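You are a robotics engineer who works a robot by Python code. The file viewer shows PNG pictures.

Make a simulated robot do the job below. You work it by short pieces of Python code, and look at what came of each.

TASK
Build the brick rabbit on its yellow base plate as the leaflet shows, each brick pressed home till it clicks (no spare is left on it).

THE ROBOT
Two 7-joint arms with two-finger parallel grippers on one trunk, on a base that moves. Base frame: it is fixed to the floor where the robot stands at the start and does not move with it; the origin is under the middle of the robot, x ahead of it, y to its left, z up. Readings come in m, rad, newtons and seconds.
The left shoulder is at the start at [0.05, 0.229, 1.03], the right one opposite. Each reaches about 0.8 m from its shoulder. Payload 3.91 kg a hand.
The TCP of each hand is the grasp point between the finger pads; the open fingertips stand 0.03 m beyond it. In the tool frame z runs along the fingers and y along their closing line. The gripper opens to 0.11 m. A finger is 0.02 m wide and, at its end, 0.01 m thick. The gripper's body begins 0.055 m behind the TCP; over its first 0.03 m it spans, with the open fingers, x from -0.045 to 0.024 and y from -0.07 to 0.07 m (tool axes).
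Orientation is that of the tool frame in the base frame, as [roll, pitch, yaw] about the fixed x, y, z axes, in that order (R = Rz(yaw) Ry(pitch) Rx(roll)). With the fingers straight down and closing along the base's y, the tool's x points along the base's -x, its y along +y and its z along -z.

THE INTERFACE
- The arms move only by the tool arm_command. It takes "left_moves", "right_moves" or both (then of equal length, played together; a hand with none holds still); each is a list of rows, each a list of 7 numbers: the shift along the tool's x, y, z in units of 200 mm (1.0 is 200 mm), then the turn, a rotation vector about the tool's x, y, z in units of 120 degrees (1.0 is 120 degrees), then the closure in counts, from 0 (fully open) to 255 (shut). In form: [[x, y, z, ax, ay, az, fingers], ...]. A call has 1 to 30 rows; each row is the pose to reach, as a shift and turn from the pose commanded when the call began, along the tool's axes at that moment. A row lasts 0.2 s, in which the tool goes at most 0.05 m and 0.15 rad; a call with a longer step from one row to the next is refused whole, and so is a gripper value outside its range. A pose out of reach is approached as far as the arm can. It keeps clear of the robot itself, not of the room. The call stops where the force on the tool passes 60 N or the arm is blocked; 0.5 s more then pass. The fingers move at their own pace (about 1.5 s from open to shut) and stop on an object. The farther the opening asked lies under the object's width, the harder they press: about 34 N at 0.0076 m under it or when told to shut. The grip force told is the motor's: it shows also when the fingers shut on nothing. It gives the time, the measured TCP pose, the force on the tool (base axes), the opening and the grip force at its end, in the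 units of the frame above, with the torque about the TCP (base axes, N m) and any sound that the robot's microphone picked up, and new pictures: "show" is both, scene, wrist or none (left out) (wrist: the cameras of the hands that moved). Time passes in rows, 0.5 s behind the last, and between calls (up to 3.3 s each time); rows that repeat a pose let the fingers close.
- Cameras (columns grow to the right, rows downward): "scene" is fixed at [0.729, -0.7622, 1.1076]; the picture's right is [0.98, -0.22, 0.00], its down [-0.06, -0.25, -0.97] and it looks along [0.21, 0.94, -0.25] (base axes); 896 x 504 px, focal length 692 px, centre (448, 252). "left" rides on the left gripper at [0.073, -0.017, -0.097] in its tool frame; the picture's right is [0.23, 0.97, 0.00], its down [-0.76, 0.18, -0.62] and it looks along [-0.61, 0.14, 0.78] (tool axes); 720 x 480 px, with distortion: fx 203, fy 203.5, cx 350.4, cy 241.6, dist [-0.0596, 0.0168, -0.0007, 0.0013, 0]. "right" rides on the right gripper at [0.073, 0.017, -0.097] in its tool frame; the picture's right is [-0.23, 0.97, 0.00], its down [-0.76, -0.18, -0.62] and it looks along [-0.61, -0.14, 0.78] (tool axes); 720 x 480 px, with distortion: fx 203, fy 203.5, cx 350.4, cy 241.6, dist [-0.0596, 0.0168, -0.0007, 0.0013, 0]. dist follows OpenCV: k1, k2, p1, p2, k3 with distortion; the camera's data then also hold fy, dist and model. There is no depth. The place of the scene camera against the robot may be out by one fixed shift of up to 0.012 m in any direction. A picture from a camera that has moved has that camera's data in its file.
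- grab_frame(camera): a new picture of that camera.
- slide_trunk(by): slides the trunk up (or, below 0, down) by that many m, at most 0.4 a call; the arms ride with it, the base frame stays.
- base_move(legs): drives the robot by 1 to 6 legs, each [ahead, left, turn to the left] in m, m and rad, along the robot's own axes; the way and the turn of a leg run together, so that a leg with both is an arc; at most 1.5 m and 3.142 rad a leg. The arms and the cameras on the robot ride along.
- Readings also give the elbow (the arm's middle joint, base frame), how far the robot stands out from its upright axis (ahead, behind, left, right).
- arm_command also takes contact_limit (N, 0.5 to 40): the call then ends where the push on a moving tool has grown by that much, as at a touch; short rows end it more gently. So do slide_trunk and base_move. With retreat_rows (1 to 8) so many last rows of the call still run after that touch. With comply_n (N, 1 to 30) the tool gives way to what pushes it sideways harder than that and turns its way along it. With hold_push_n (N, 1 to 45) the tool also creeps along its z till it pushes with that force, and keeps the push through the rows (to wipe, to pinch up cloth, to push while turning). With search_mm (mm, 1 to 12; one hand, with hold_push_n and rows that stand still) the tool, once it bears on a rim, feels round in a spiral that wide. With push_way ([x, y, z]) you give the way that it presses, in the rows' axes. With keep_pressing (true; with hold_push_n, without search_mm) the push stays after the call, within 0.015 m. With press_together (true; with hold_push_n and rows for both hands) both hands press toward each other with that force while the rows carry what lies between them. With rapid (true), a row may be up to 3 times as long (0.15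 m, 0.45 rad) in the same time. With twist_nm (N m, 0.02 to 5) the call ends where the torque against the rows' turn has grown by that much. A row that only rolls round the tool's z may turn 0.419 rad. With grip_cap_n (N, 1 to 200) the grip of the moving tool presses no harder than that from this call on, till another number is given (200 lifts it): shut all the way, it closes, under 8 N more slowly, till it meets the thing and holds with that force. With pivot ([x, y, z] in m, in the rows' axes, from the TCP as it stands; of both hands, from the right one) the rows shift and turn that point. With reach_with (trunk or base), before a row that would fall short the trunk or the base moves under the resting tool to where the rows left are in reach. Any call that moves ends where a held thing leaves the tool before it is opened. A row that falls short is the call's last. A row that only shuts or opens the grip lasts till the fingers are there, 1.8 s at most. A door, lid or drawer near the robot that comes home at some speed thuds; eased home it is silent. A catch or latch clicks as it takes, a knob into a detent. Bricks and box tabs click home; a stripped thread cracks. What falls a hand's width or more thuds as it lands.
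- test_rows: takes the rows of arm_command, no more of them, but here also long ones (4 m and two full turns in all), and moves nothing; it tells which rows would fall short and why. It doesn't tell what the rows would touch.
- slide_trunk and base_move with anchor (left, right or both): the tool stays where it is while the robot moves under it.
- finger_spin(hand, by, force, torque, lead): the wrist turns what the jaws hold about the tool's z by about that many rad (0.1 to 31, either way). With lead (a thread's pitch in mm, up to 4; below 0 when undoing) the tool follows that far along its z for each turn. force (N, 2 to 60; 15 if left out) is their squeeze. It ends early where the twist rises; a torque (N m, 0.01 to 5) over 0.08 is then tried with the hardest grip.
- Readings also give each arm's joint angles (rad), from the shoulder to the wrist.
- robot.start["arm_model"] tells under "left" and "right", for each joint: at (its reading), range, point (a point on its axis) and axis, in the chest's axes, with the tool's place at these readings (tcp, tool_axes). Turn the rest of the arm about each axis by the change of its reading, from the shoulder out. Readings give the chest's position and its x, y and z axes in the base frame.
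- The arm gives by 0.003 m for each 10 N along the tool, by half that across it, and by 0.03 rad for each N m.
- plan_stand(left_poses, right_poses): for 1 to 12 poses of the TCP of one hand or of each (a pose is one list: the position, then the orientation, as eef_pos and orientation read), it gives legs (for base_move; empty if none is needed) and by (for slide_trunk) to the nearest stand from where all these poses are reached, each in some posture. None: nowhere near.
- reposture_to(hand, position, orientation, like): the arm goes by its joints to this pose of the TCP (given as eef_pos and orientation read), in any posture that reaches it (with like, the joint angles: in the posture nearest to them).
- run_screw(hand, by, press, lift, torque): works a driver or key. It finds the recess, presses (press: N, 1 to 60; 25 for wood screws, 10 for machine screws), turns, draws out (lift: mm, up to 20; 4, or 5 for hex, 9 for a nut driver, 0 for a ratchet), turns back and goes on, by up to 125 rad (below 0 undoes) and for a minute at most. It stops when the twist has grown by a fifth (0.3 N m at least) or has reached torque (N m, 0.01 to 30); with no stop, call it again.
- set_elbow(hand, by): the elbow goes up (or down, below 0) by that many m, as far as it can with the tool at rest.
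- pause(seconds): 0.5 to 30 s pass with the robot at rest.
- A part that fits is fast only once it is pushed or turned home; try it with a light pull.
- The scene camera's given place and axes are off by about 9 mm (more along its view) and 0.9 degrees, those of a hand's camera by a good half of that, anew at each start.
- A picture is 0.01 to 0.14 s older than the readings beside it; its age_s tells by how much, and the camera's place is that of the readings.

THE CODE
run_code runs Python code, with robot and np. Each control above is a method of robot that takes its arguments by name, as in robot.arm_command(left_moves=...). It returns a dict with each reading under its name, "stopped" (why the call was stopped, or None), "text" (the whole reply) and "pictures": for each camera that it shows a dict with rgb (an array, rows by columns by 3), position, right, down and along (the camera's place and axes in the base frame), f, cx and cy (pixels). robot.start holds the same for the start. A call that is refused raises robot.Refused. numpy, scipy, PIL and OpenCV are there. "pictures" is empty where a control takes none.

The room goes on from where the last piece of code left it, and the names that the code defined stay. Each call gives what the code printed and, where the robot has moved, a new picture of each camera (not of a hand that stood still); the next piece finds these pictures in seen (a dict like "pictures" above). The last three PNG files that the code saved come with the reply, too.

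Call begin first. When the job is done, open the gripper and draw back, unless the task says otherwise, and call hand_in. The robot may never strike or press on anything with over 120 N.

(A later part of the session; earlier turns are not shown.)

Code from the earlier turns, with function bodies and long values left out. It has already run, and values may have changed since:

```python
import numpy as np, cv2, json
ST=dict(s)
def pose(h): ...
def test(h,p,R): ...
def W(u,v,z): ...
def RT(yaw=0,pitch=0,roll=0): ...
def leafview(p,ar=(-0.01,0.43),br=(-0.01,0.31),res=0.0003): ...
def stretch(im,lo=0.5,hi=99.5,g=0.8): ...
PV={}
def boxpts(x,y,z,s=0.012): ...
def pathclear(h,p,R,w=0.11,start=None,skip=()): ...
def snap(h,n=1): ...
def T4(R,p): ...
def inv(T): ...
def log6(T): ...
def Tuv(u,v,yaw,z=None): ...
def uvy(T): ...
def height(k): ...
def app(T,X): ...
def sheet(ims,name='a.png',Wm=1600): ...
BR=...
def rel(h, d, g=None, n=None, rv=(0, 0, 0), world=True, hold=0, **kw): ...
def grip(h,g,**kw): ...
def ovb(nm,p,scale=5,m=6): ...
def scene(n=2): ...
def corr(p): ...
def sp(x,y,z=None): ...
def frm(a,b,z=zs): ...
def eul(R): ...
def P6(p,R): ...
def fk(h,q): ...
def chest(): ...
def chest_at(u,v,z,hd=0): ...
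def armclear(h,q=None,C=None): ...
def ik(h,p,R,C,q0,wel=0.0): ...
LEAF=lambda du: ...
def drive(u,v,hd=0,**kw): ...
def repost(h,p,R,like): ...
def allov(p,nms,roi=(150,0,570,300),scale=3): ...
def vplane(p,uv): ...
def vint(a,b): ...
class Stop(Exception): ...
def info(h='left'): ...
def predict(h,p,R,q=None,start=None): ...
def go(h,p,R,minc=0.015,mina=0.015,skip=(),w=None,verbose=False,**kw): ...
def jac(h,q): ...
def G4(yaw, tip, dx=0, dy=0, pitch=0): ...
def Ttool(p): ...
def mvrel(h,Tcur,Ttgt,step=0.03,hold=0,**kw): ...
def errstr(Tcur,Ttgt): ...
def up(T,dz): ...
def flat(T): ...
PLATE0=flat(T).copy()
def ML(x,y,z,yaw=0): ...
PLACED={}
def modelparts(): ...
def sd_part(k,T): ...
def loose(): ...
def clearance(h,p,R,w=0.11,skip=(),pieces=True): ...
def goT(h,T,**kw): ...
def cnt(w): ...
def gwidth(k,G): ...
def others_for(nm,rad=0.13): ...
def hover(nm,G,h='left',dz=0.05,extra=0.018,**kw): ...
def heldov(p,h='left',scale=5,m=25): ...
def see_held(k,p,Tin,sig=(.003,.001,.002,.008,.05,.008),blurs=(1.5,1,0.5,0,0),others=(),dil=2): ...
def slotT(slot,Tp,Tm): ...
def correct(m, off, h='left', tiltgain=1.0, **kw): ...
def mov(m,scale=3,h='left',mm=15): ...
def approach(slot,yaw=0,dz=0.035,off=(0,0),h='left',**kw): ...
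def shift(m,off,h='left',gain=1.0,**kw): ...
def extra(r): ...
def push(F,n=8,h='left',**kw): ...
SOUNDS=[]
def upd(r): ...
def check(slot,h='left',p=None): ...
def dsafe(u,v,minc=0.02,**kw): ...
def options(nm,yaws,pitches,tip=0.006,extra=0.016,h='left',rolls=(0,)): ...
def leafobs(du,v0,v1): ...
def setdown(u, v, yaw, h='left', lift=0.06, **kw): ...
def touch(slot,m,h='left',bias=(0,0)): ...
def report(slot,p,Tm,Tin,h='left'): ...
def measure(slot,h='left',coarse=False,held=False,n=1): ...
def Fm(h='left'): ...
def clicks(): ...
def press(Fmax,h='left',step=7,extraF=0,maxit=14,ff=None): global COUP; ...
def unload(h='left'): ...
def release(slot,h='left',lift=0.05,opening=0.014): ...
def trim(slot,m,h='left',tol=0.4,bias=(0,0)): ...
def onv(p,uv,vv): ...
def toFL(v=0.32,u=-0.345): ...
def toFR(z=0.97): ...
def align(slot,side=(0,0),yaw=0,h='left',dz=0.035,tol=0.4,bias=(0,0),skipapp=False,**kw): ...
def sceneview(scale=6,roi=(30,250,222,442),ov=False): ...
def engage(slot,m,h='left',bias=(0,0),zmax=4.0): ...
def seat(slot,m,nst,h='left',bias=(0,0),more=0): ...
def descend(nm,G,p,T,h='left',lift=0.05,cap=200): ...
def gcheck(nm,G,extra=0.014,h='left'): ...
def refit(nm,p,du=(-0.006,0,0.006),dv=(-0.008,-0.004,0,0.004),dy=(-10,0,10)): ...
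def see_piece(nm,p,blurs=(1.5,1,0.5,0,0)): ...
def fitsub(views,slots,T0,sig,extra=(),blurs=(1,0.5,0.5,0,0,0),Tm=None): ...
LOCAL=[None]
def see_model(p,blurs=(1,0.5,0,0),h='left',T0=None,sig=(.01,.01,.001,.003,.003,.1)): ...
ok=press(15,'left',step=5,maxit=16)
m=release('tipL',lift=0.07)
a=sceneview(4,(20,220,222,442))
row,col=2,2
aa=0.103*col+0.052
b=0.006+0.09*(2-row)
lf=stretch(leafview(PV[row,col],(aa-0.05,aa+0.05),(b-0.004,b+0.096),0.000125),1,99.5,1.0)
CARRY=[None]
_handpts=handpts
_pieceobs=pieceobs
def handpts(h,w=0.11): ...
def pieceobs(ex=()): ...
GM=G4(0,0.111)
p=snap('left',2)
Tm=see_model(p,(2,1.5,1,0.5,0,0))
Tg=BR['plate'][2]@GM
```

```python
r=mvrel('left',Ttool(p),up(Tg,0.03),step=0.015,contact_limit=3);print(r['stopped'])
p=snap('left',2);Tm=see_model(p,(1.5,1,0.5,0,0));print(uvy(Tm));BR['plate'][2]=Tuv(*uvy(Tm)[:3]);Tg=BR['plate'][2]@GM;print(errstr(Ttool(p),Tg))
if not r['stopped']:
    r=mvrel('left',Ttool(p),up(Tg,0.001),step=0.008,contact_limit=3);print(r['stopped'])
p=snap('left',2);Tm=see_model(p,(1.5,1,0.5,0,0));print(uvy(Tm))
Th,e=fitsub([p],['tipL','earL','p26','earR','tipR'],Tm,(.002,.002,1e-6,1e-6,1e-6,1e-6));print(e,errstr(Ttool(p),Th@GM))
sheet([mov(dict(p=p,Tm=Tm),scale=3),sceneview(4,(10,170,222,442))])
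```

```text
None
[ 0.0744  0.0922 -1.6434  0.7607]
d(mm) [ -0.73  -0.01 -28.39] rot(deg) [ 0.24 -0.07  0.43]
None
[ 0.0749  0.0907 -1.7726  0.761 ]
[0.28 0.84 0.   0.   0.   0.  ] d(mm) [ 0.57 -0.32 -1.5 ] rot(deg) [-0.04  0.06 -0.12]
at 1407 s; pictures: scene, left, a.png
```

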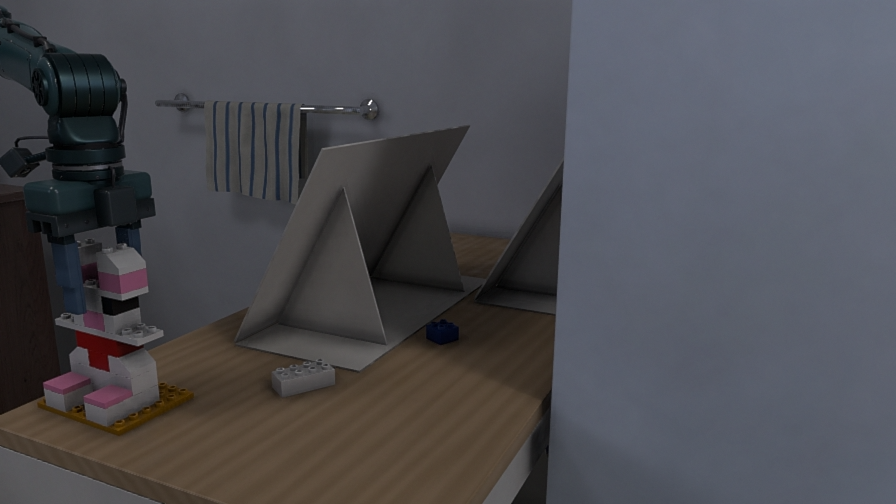

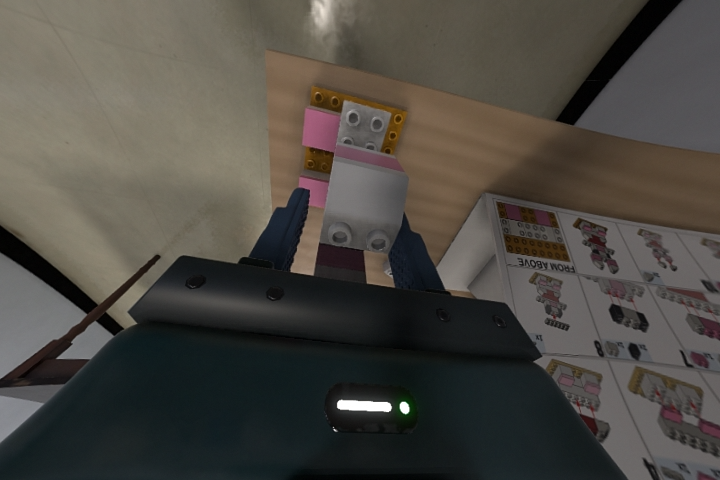

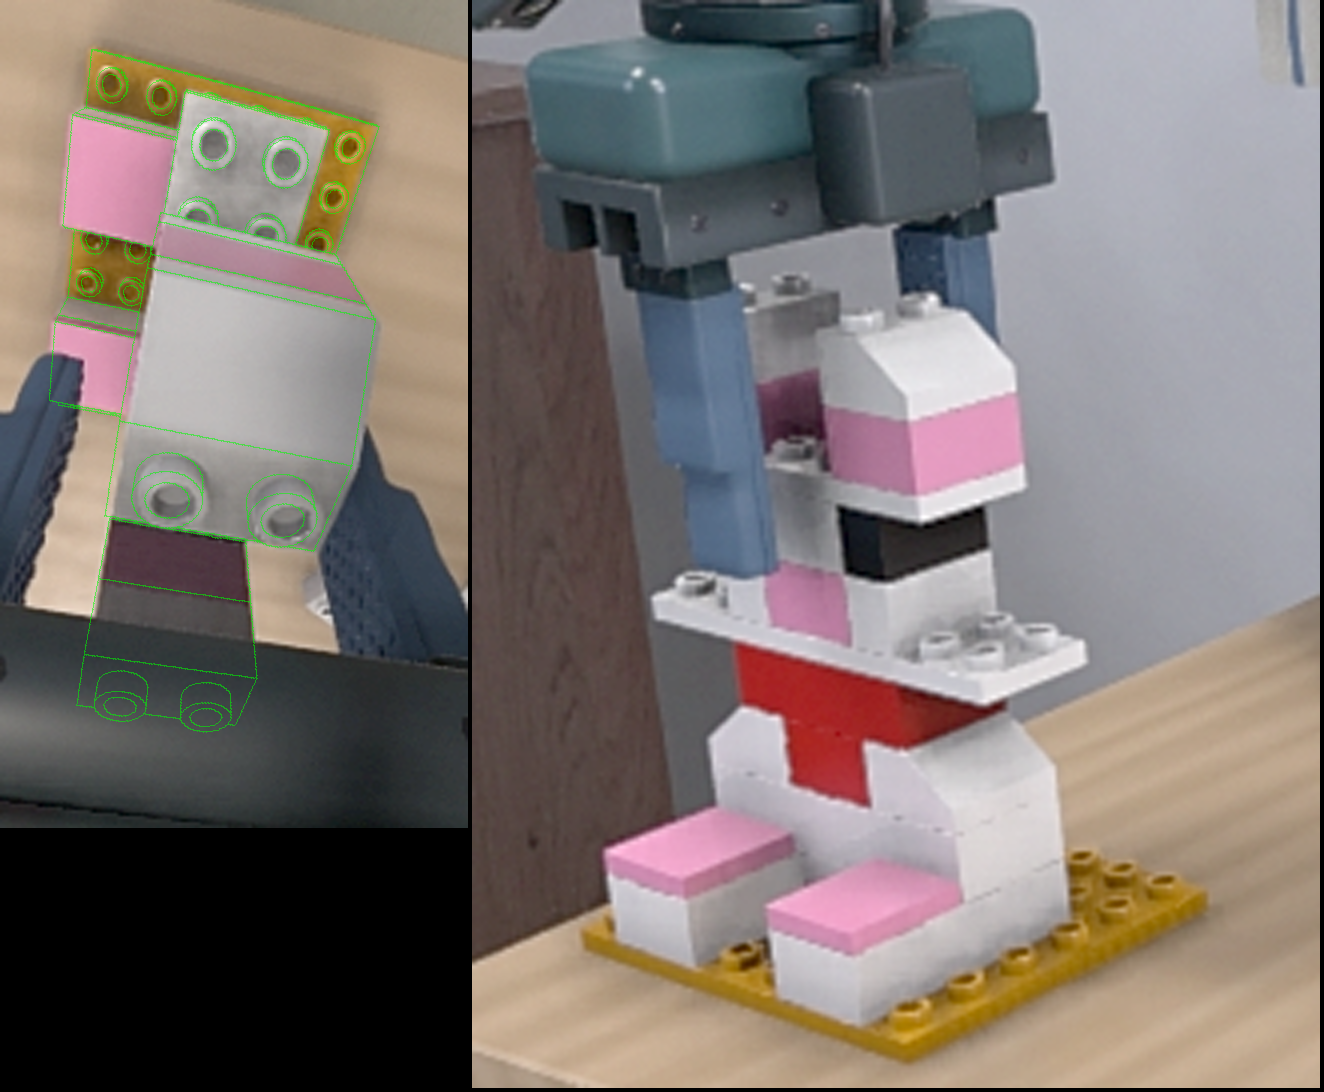

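```python
ns=len(SOUNDS)
r=grip('left',255,grip_cap_n=20);print(r['left_grip_width'],r['left_grasp_force'],r['left_ft_force'])
p=snap('left',2);Tm=see_model(p,(1.5,1,0.5,0,0));print(uvy(Tm))
CARRY[0]=inv(Ttool(p))@Tuv(*uvy(Tm)[:3])
r=rel('left',(0,0,0.007),n=7,contact_limit=6);print(r['stopped'])
upd(robot.pause(seconds=1.0));print(Fm('left'),SOUNDS[ns:])
p=snap('left',2);Tm=see_model(p,(1.5,1,0.5,0,0),T0=Ttool(p)@CARRY[0]);e=log6(inv(Ttool(p)@CARRY[0])@Tm);print(uvy(Tm),e[:3]*1000,np.degrees(e[3:]))
sheet([sceneview(5,(10,200,222,442))])
```

```text
0.0313 13.6 [-0.5, 0.5, 0.3]
[ 0.075   0.0915 -1.7006  0.7612]
None
[ 0.0384 -0.225  -1.8   ] []
[ 0.0746  0.0931 -1.7209  0.7673] [ 0.0632 -0.0158  1.2893] [ 0.33   -0.3773 -0.0441]
at 1412 s; pictures: scene, left, a.png
```

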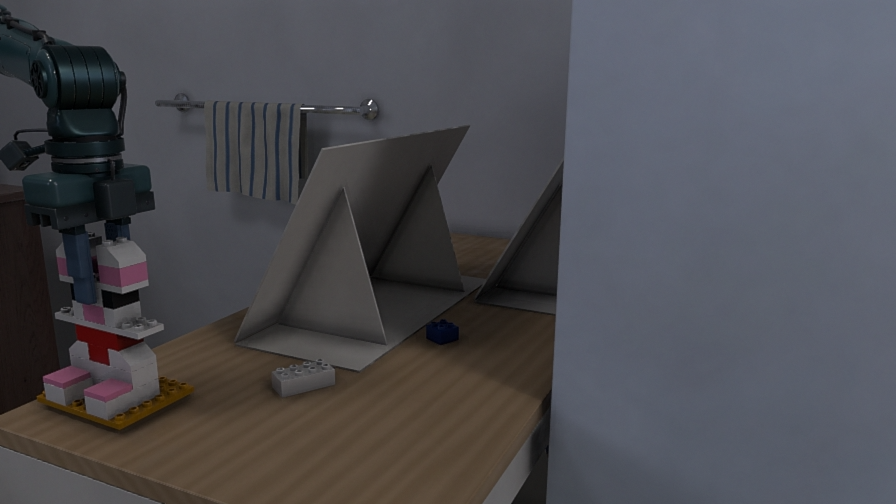

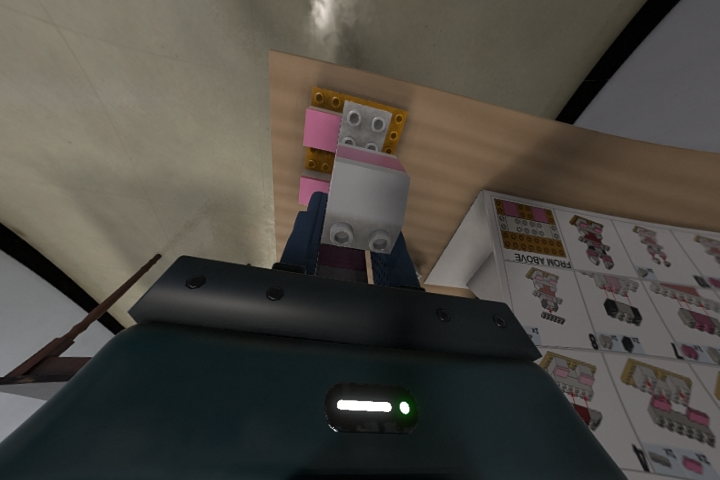

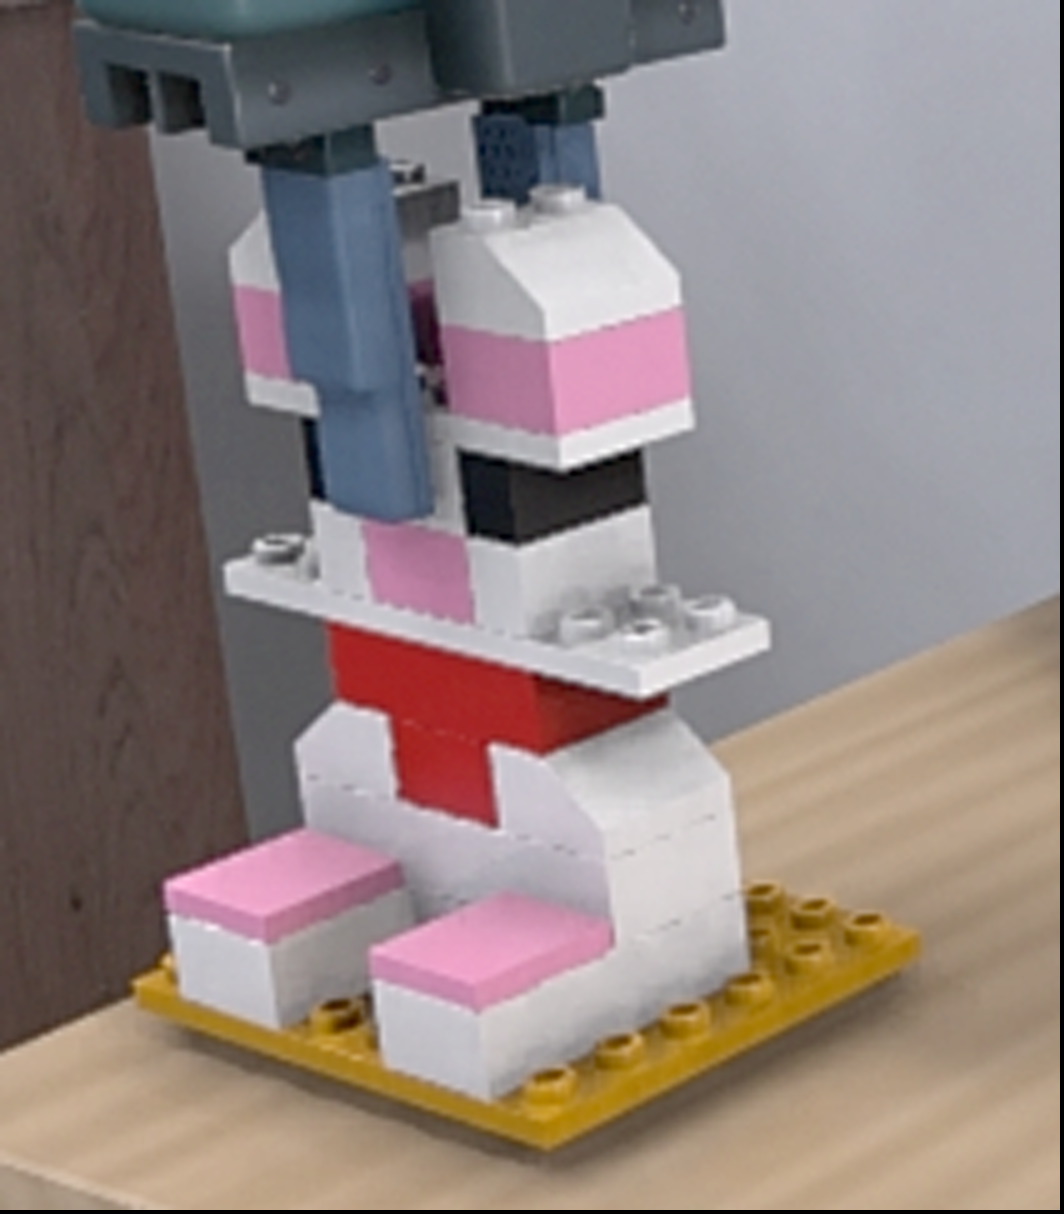

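```python
info()
r=rel('left',(0,0,0.034),n=5);print(r['stopped'])
dsafe(0.0,-0.365);info();print(Fm('left'),SOUNDS[ns:])
def platepose():
    pp,R_=pose('left');return uvy(T4(R_,pp)@CARRY[0])
print(platepose())
pp,R_=pose('left');T0_=T4(R_,pp)@CARRY[0];q=uvy(T0_)
Tt=Tuv(0.345,0.115,89.5,0.802)@inv(CARRY[0])
print(pathclear('left',Tt[:3,3],Tt[:3,:3],ST['left_grip_width']),predict('left',Tt[:3,3],Tt[:3,:3]),test('left',Tt[:3,3],Tt[:3,:3])[:40])
```

```text
tcp [0.0741 0.0924 0.91  ] q [1.04, 1.459, -1.222, 1.794, 1.47, -1.408, 0.305] elbow [-0.208  0.167  1.15 ] (0.194, 'fore', 'leaf1') w 0.0313 F [0.5, -0.2, -1.0]
None
base [ 0.    -0.367 -0.06 ] None [0.431, 0.295, 0.594, 0.599]
tcp [0.3821 0.092  0.9435] q [1.087, 1.478, -1.171, 1.813, 1.504, -1.501, 0.302] elbow [0.092 0.171 1.157] (0.13, 'fore', 'leaf1') w 0.0313 F [-0.4, -0.2, -2.3]
[ 0.1709 -0.3113 -2.14  ] []
[ 0.3823  0.092  -1.6325  0.7999]
(0.0399, 'held', 'table') ((0.131, 'fore', 'leaf1'), array([ 1.0591,  1.6198, -1.191 ,  1.8784,  1.5527, -1.4432,  1.8263])) every row is in reach
at 1416 s; pictures: scene, right, left
```

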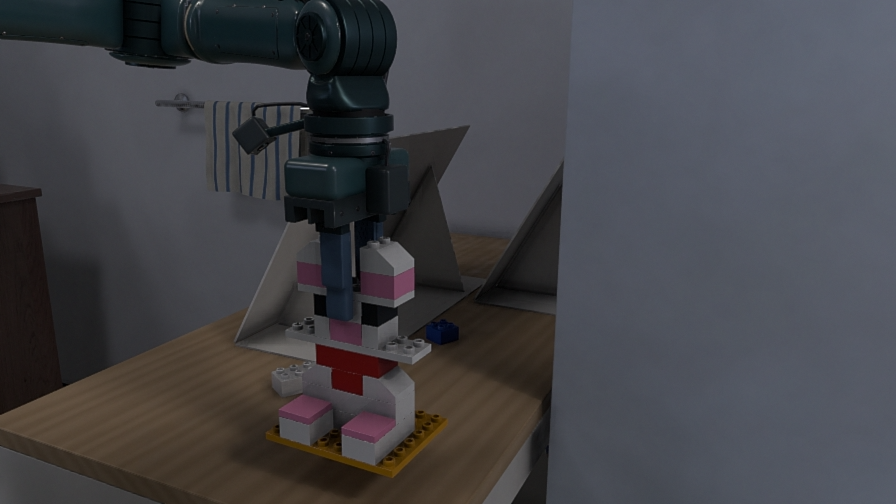

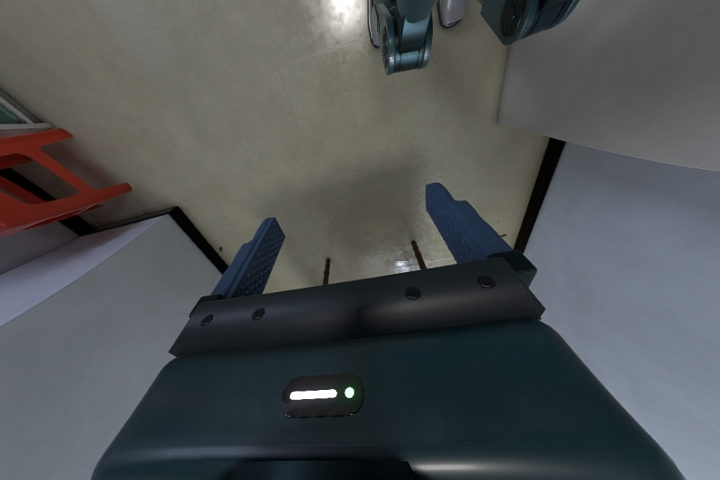

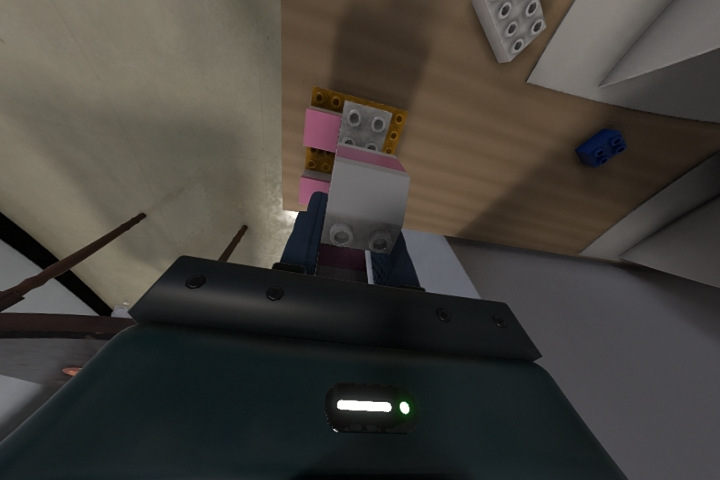

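```python
Tt=Tuv(0.32,0.10,89.5,0.802)@inv(CARRY[0])
goT('left',Tt,step=0.02,rstep=0.08);info();print(platepose())
a=cv2.resize(stretch(scene(4)['rgb'][200:480,220:430],0,100,0.7),None,fx=4,fy=4,interpolation=cv2.INTER_CUBIC)
dsafe(0.085,-0.365);info();print(platepose(),SOUNDS[ns:])
for z in(0.795,0.76):
    Tt=Tuv(0.398,0.345,89.5,z)@inv(CARRY[0])
    print(clearance('left',Tt[:3,3],Tt[:3,:3],ST['left_grip_width'],skip=(('held','table'),)),predict('left',Tt[:3,3],Tt[:3,:3]),test('left',Tt[:3,3],Tt[:3,:3])[:40])
sheet([a])
```

```text
tcp [0.3217 0.0994 0.9454] q [0.993, 1.695, -1.161, 2.002, 1.559, -1.396, 1.887] elbow [0.036 0.174 1.186] (0.145, 'fore', 'leaf1') w 0.0313 F [-0.6, 0.4, -1.9]
[ 0.3218  0.1003 89.7074  0.8018]
base [ 0.084 -0.362 -0.003] None [0.381, 0.295, 0.597, 0.599]
tcp [0.4068 0.0998 0.9457] q [0.993, 1.693, -1.161, 2.0, 1.56, -1.398, 1.885] elbow [0.12  0.173 1.188] (0.141, 'fore', 'leaf1') w 0.0313 F [-0.3, 0.5, -2.6]
[ 0.4069  0.1007 89.593   0.8021] []
(0.0254, 'held', 'b22') ((0.05, 'fore', 'back'), array([ 1.0039,  1.5661, -1.1649,  1.0317,  1.6476, -1.4341,  1.0218])) every row is in reach
(0.0227, 'held', 'b22') ((0.05, 'fore', 'back'), array([ 0.964 ,  1.5377, -1.2341,  1.0019,  1.6982, -1.3364,  1.008 ])) every row is in reach
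at 1423 s; pictures: scene, right, left, a.png
```

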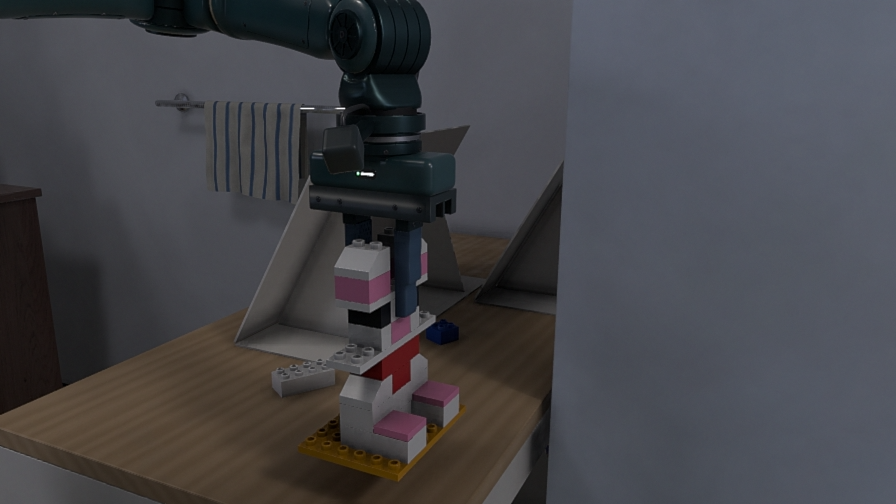

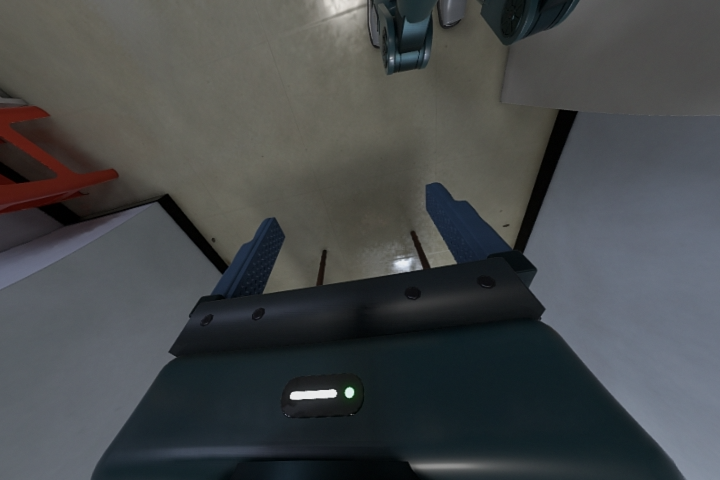

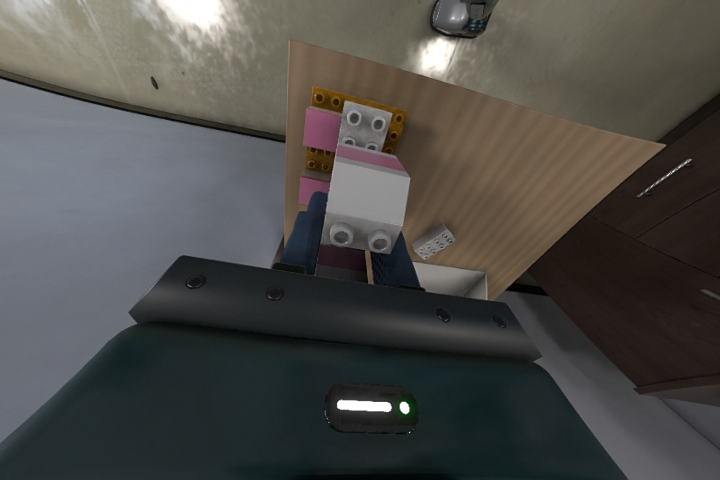

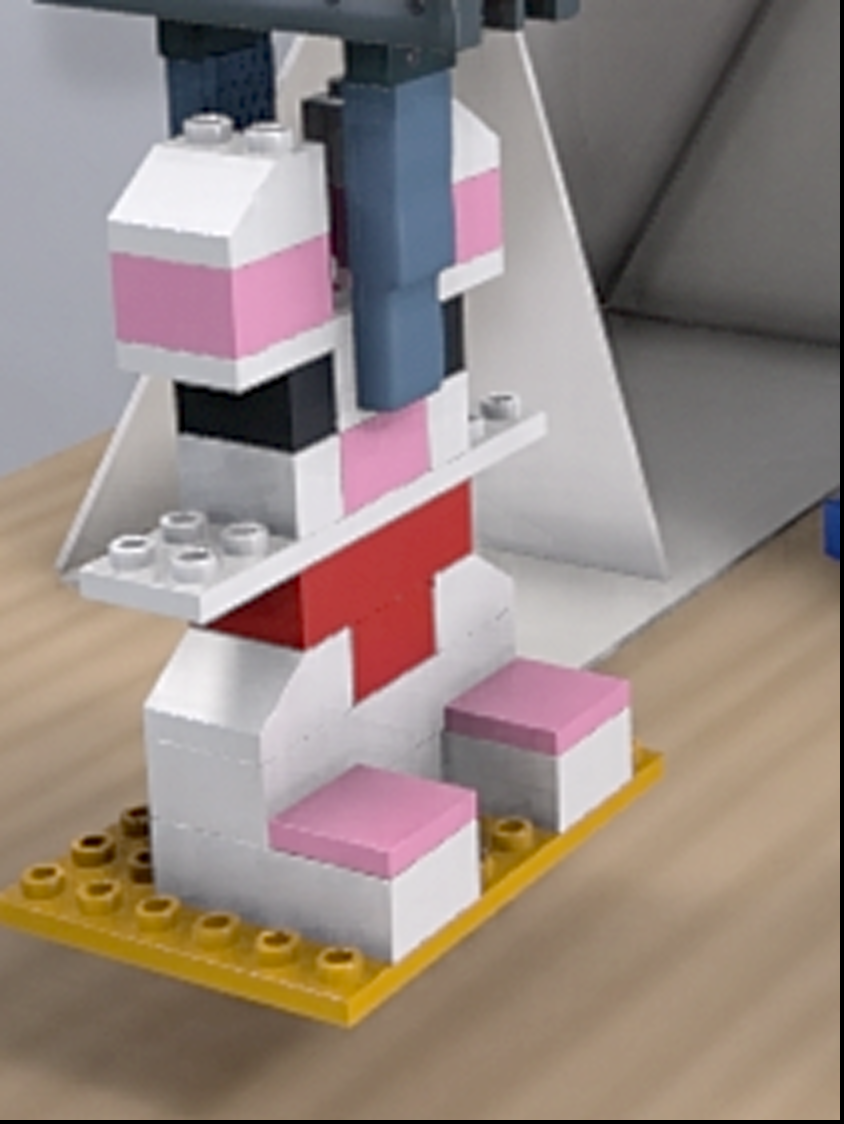

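```python
Tt=Tuv(0.397,0.348,89.5,0.792)@inv(CARRY[0])
goT('left',Tt,step=0.015,contact_limit=4);info();print(platepose())
Tt=Tuv(0.397,0.348,89.5,0.766)@inv(CARRY[0])
goT('left',Tt,step=0.006,contact_limit=3,minc=0.002);print(platepose(),Fm('left'))
upd(robot.pause(seconds=0.6));F0=Fm('left');print(F0)
for i in range(10):
    r=rel('left',(0,0,-0.0012),n=2,hold=3);F=Fm('left');print(platepose(),F.round(1))
    if F[2]>0.3 or r['stopped']: break
print(SOUNDS[ns:])
sheet([cv2.resize(stretch(scene(4)['rgb'][170:420,390:570],0,100,0.7),None,fx=4,fy=4,interpolation=cv2.INTER_CUBIC)])
```

```text
tcp [0.3958 0.3492 0.9362] q [0.958, 1.559, -1.119, 1.009, 1.646, -1.431, 1.007] elbow [0.153 0.175 1.165] (0.054, 'fore', 'back') w 0.0313 F [-0.2, -0.2, -1.6]
[ 0.3958  0.3501 89.593   0.7926]
[ 0.3969  0.3469 89.593   0.7649] [ 0.1709 -0.3113 -2.14  ]
[ 0.1117 -0.2689 -1.76  ]
[ 0.3975  0.3476 89.593   0.7634] [-0.2 -0.  -1.9]
[ 0.398   0.3481 89.593   0.7617] [-0.2 -0.3 -1.9]
[ 0.3988  0.3483 89.593   0.7631] [ 0.2 -0.  -1.6]
[ 0.3967  0.3478 89.593   0.7597] [ 0.1 -0.2 -2.1]
[ 0.3973  0.3474 89.593   0.7594] [ 0.1  0.2 -1.7]
[ 0.3973  0.3473 89.593   0.7594] [-0.2  0.4 -0.3]
[ 0.3976  0.3469 89.7072  0.7592] [0.4 1.1 3.7]
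[]
at 1444 s; pictures: scene, left, a.png
```

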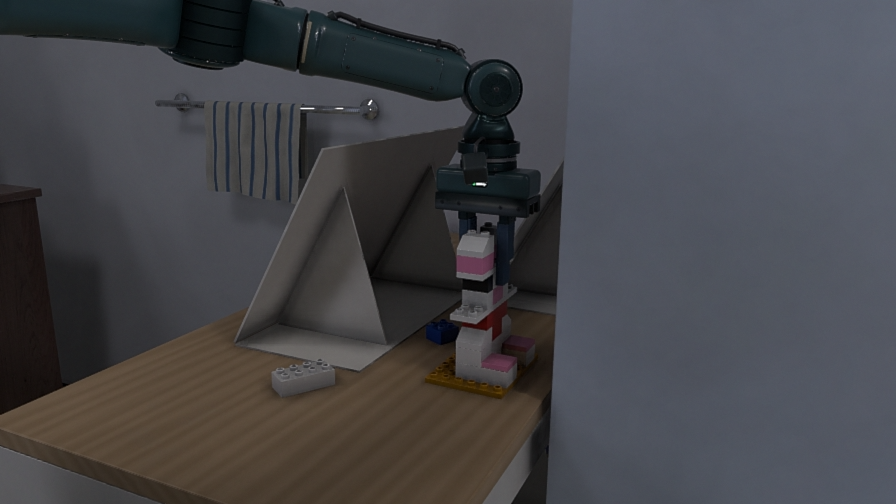

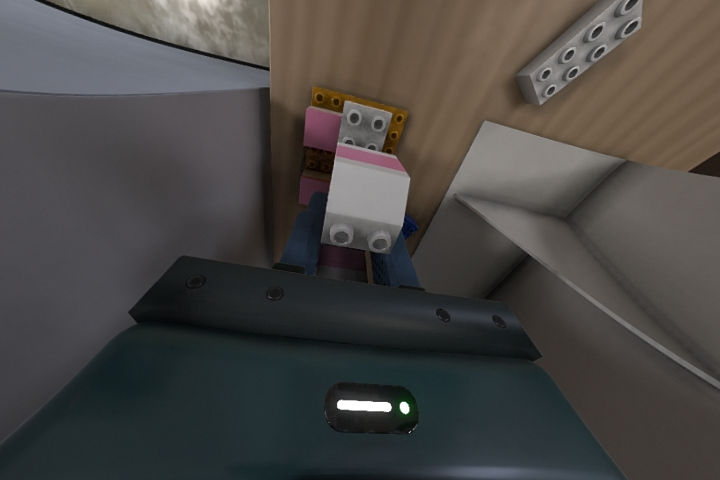

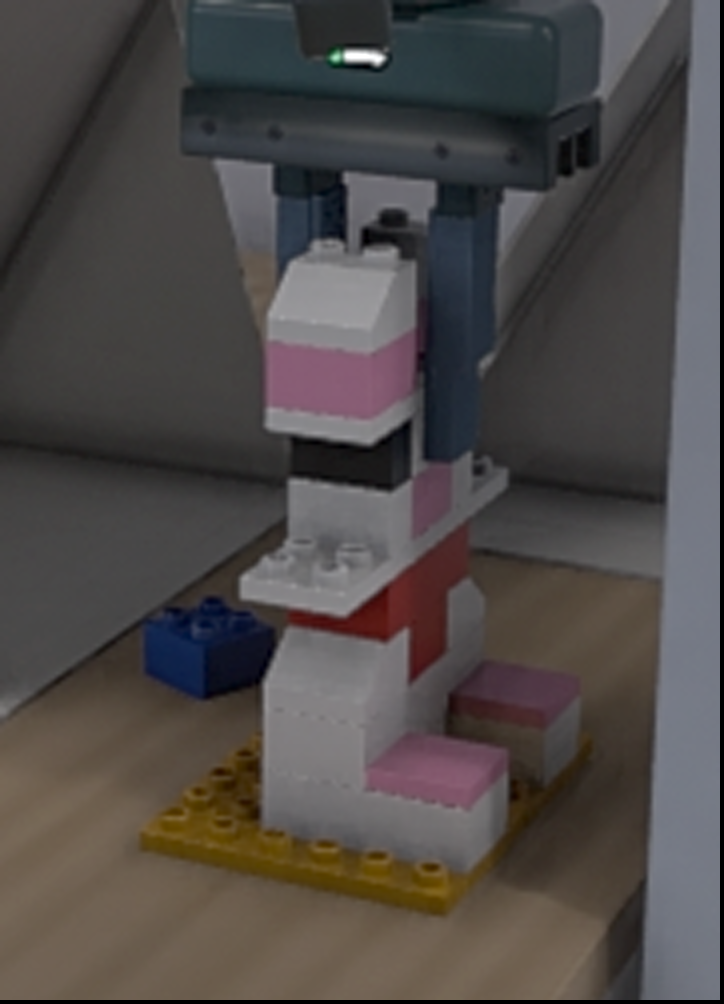

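```python
q=platepose();BR['plate'][2]=Tuv(*q[:3])
rel('left',(0,0,0.0008),n=2,hold=3);print(Fm('left'))
r=grip('left',cnt(0.058));print(r['left_grip_width'],r['left_ft_force']);CARRY[0]=None
pp,R_=pose('left');print(test('left',pp+[0,0,0.11],R_)[:40],predict('left',pp+[0,0,0.11],R_)[0],pathclear('left',pp+[0,0,0.11],R_,ST['left_grip_width']))
r=rel('left',(0,0,0.11),n=10,contact_limit=3);print(r['stopped']);info()
p=snap('left',3);Tm=see_model(p,(2,1.5,1,0.5,0,0));print(uvy(Tm),uvy(PLATE0));BR['plate'][2]=Tuv(*uvy(Tm)[:3]);print(SOUNDS[ns:])
sheet([mov(dict(p=p,Tm=Tm),scale=4),cv2.resize(stretch(scene(4)['rgb'][170:420,390:570],0,100,0.7),None,fx=4,fy=4,interpolation=cv2.INTER_CUBIC)])
```

```text
[0.3828 1.1734 2.59  ]
0.0583 [0.2, 0.1, -0.3]
every row is in reach (0.053, 'fore', 'back') (0.0127, 'f', 'model18')
None
tcp [0.3982 0.3477 1.0114] q [1.072, 1.562, -0.946, 1.019, 1.497, -1.676, 1.016] elbow [0.155 0.175 1.173] (0.052, 'fore', 'back') w 0.0583 F [0.2, 0.3, -1.0]
[ 0.3967  0.3468 89.5975  0.7615] [ 0.3957  0.3666 89.5249  0.76  ]
[]
at 1452 s; pictures: scene, left, a.png
```

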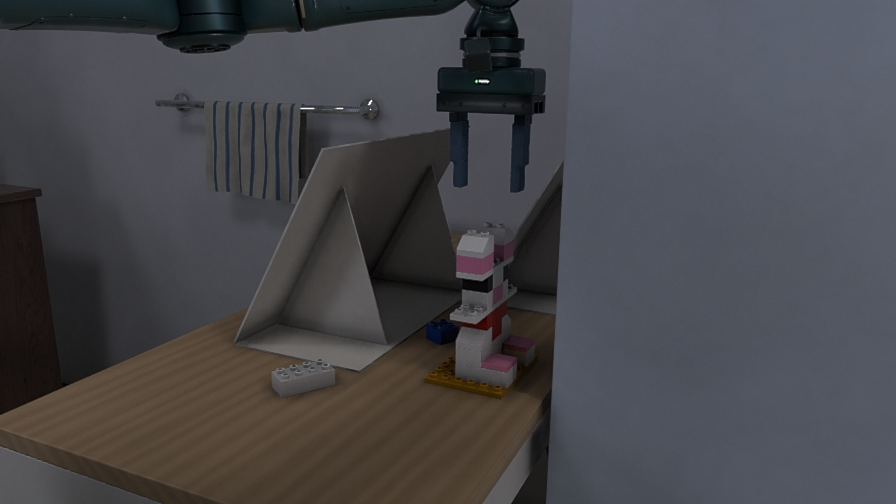

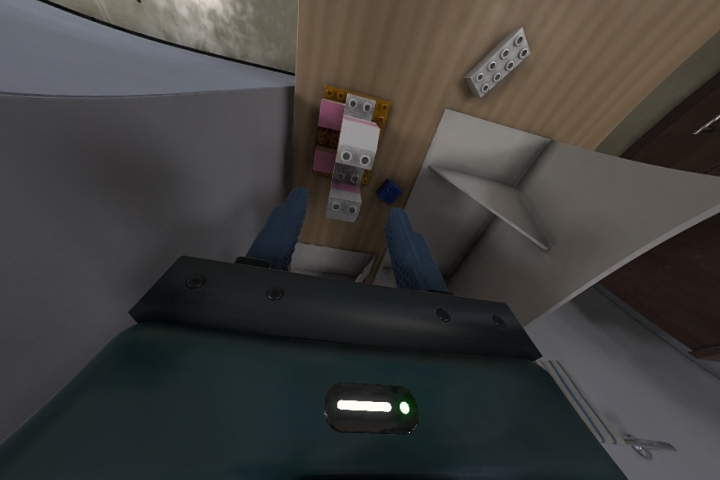

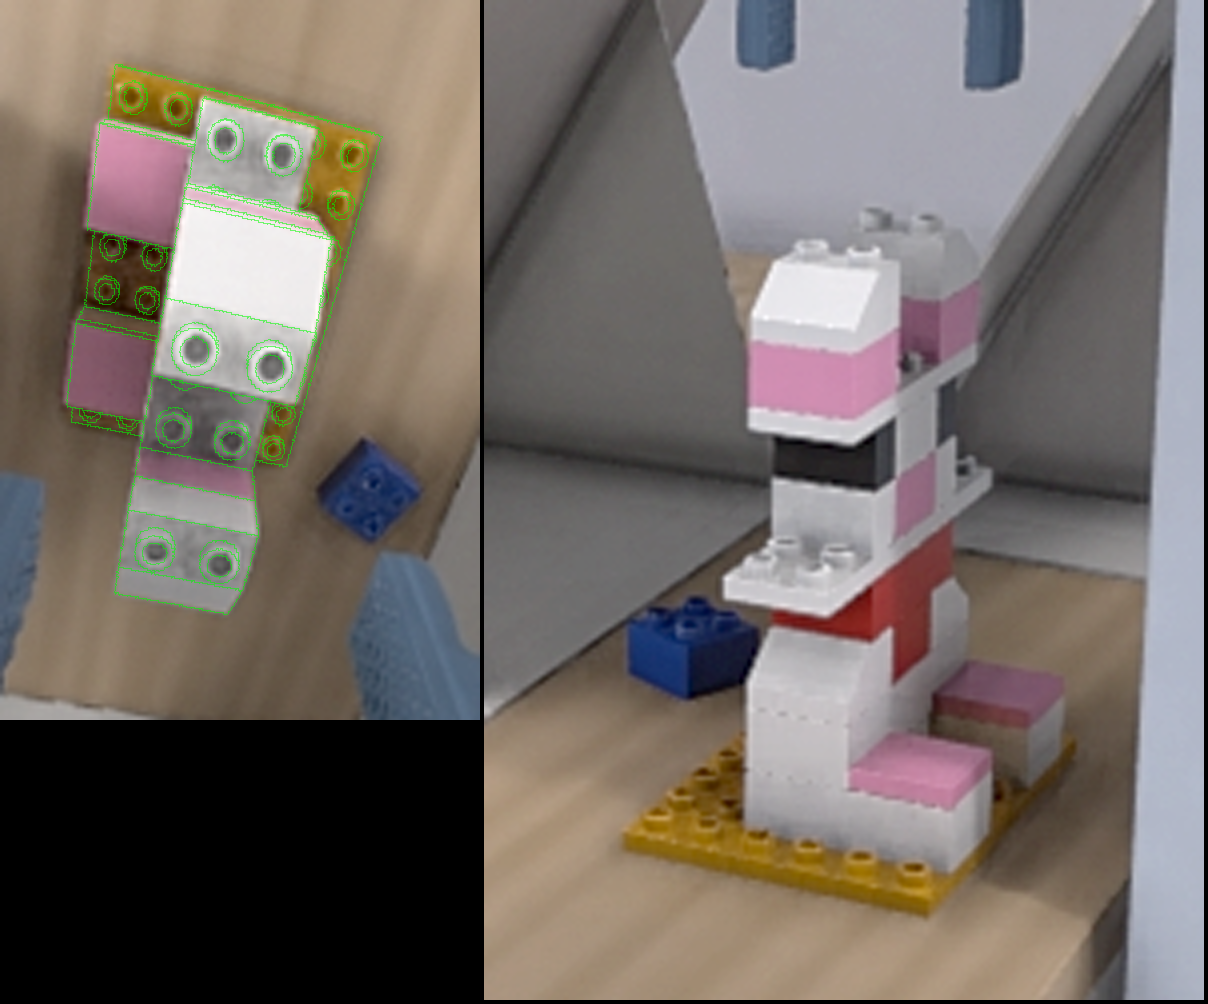

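```python
go('left',W(0.39,0.12,1.03),RT(60,0));go('left',W(0.43,-0.03,1.04),RT(0,0));grip('left',0)
dsafe(0.0,-0.50);info()
upd(robot.pause(seconds=3))
ps=scene(4);s0=robot.start['pictures']['scene']['rgb']
d=np.abs(cv2.GaussianBlur(ps['rgb'].astype(np.float32),(0,0),1)-cv2.GaussianBlur(s0.astype(np.float32),(0,0),1)).max(2)
dm=np.clip(d*5,0,255).astype(np.uint8)
print(ST['left_grip_width'],ST['right_grip_width'],SOUNDS[ns:],[s for s in SOUNDS if 'click' not in s[1]])
sheet([stretch(s0,0,100,0.7)[100:480,:620],stretch(ps['rgb'],0,100,0.7)[100:480,:620],np.dstack([dm]*3)[100:480,:620],cv2.resize(stretch(ps['rgb'][210:410,400:560],0,100,0.7),None,fx=4,fy=4,interpolation=cv2.INTER_CUBIC)])
```

```text
base [ 0.001 -0.501  0.055] None [0.398, 0.295, 0.596, 0.599]
tcp [ 0.3469 -0.1682  1.0391] q [1.14, 1.342, -0.89, 2.161, 1.644, -1.841, 0.792] elbow [0.13  0.022 1.147] (0.228, 'upper', 'leaf1') w 0.1099 F [-0.1, 0.0, -0.5]
0.1099 0.1096 [] []
at 1462 s; pictures: scene, right, left, a.png
```

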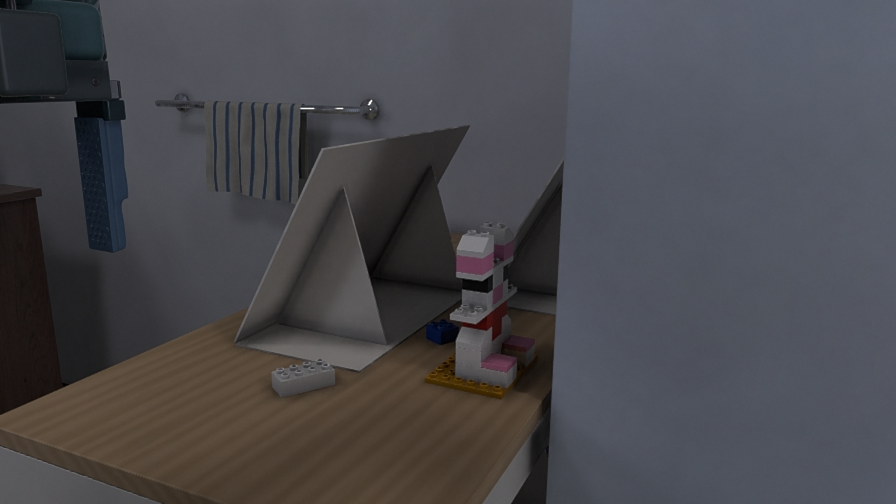

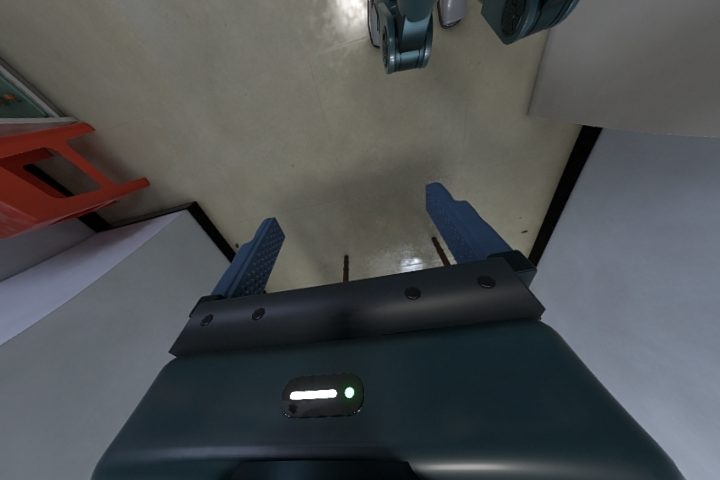

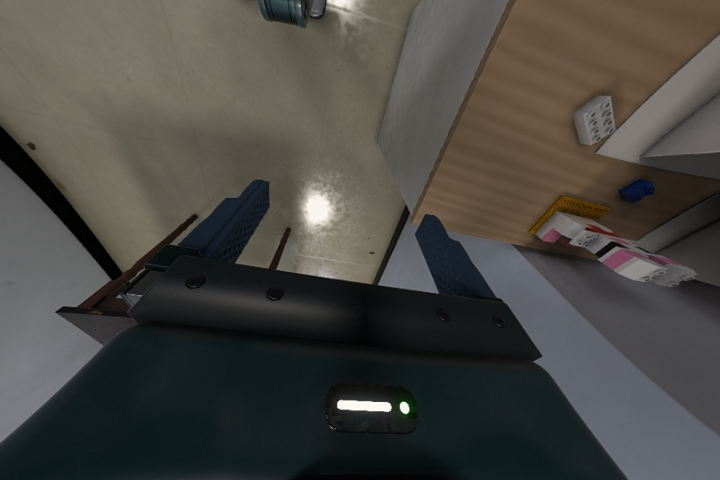

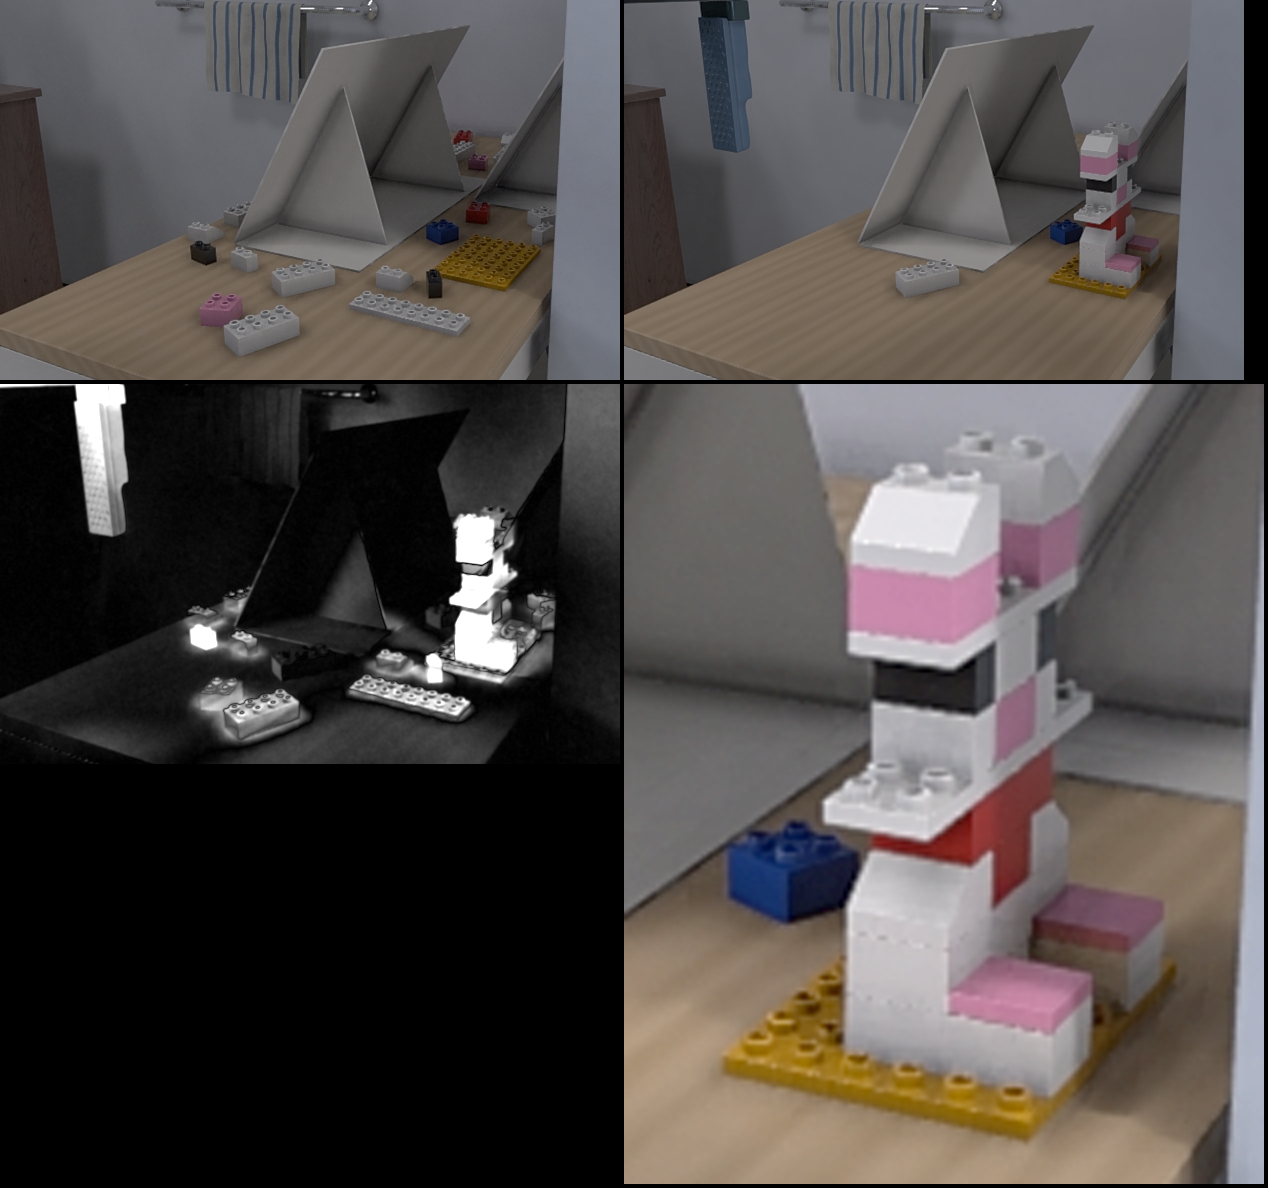

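Request:
hand_in()

```text
Handed in.
```

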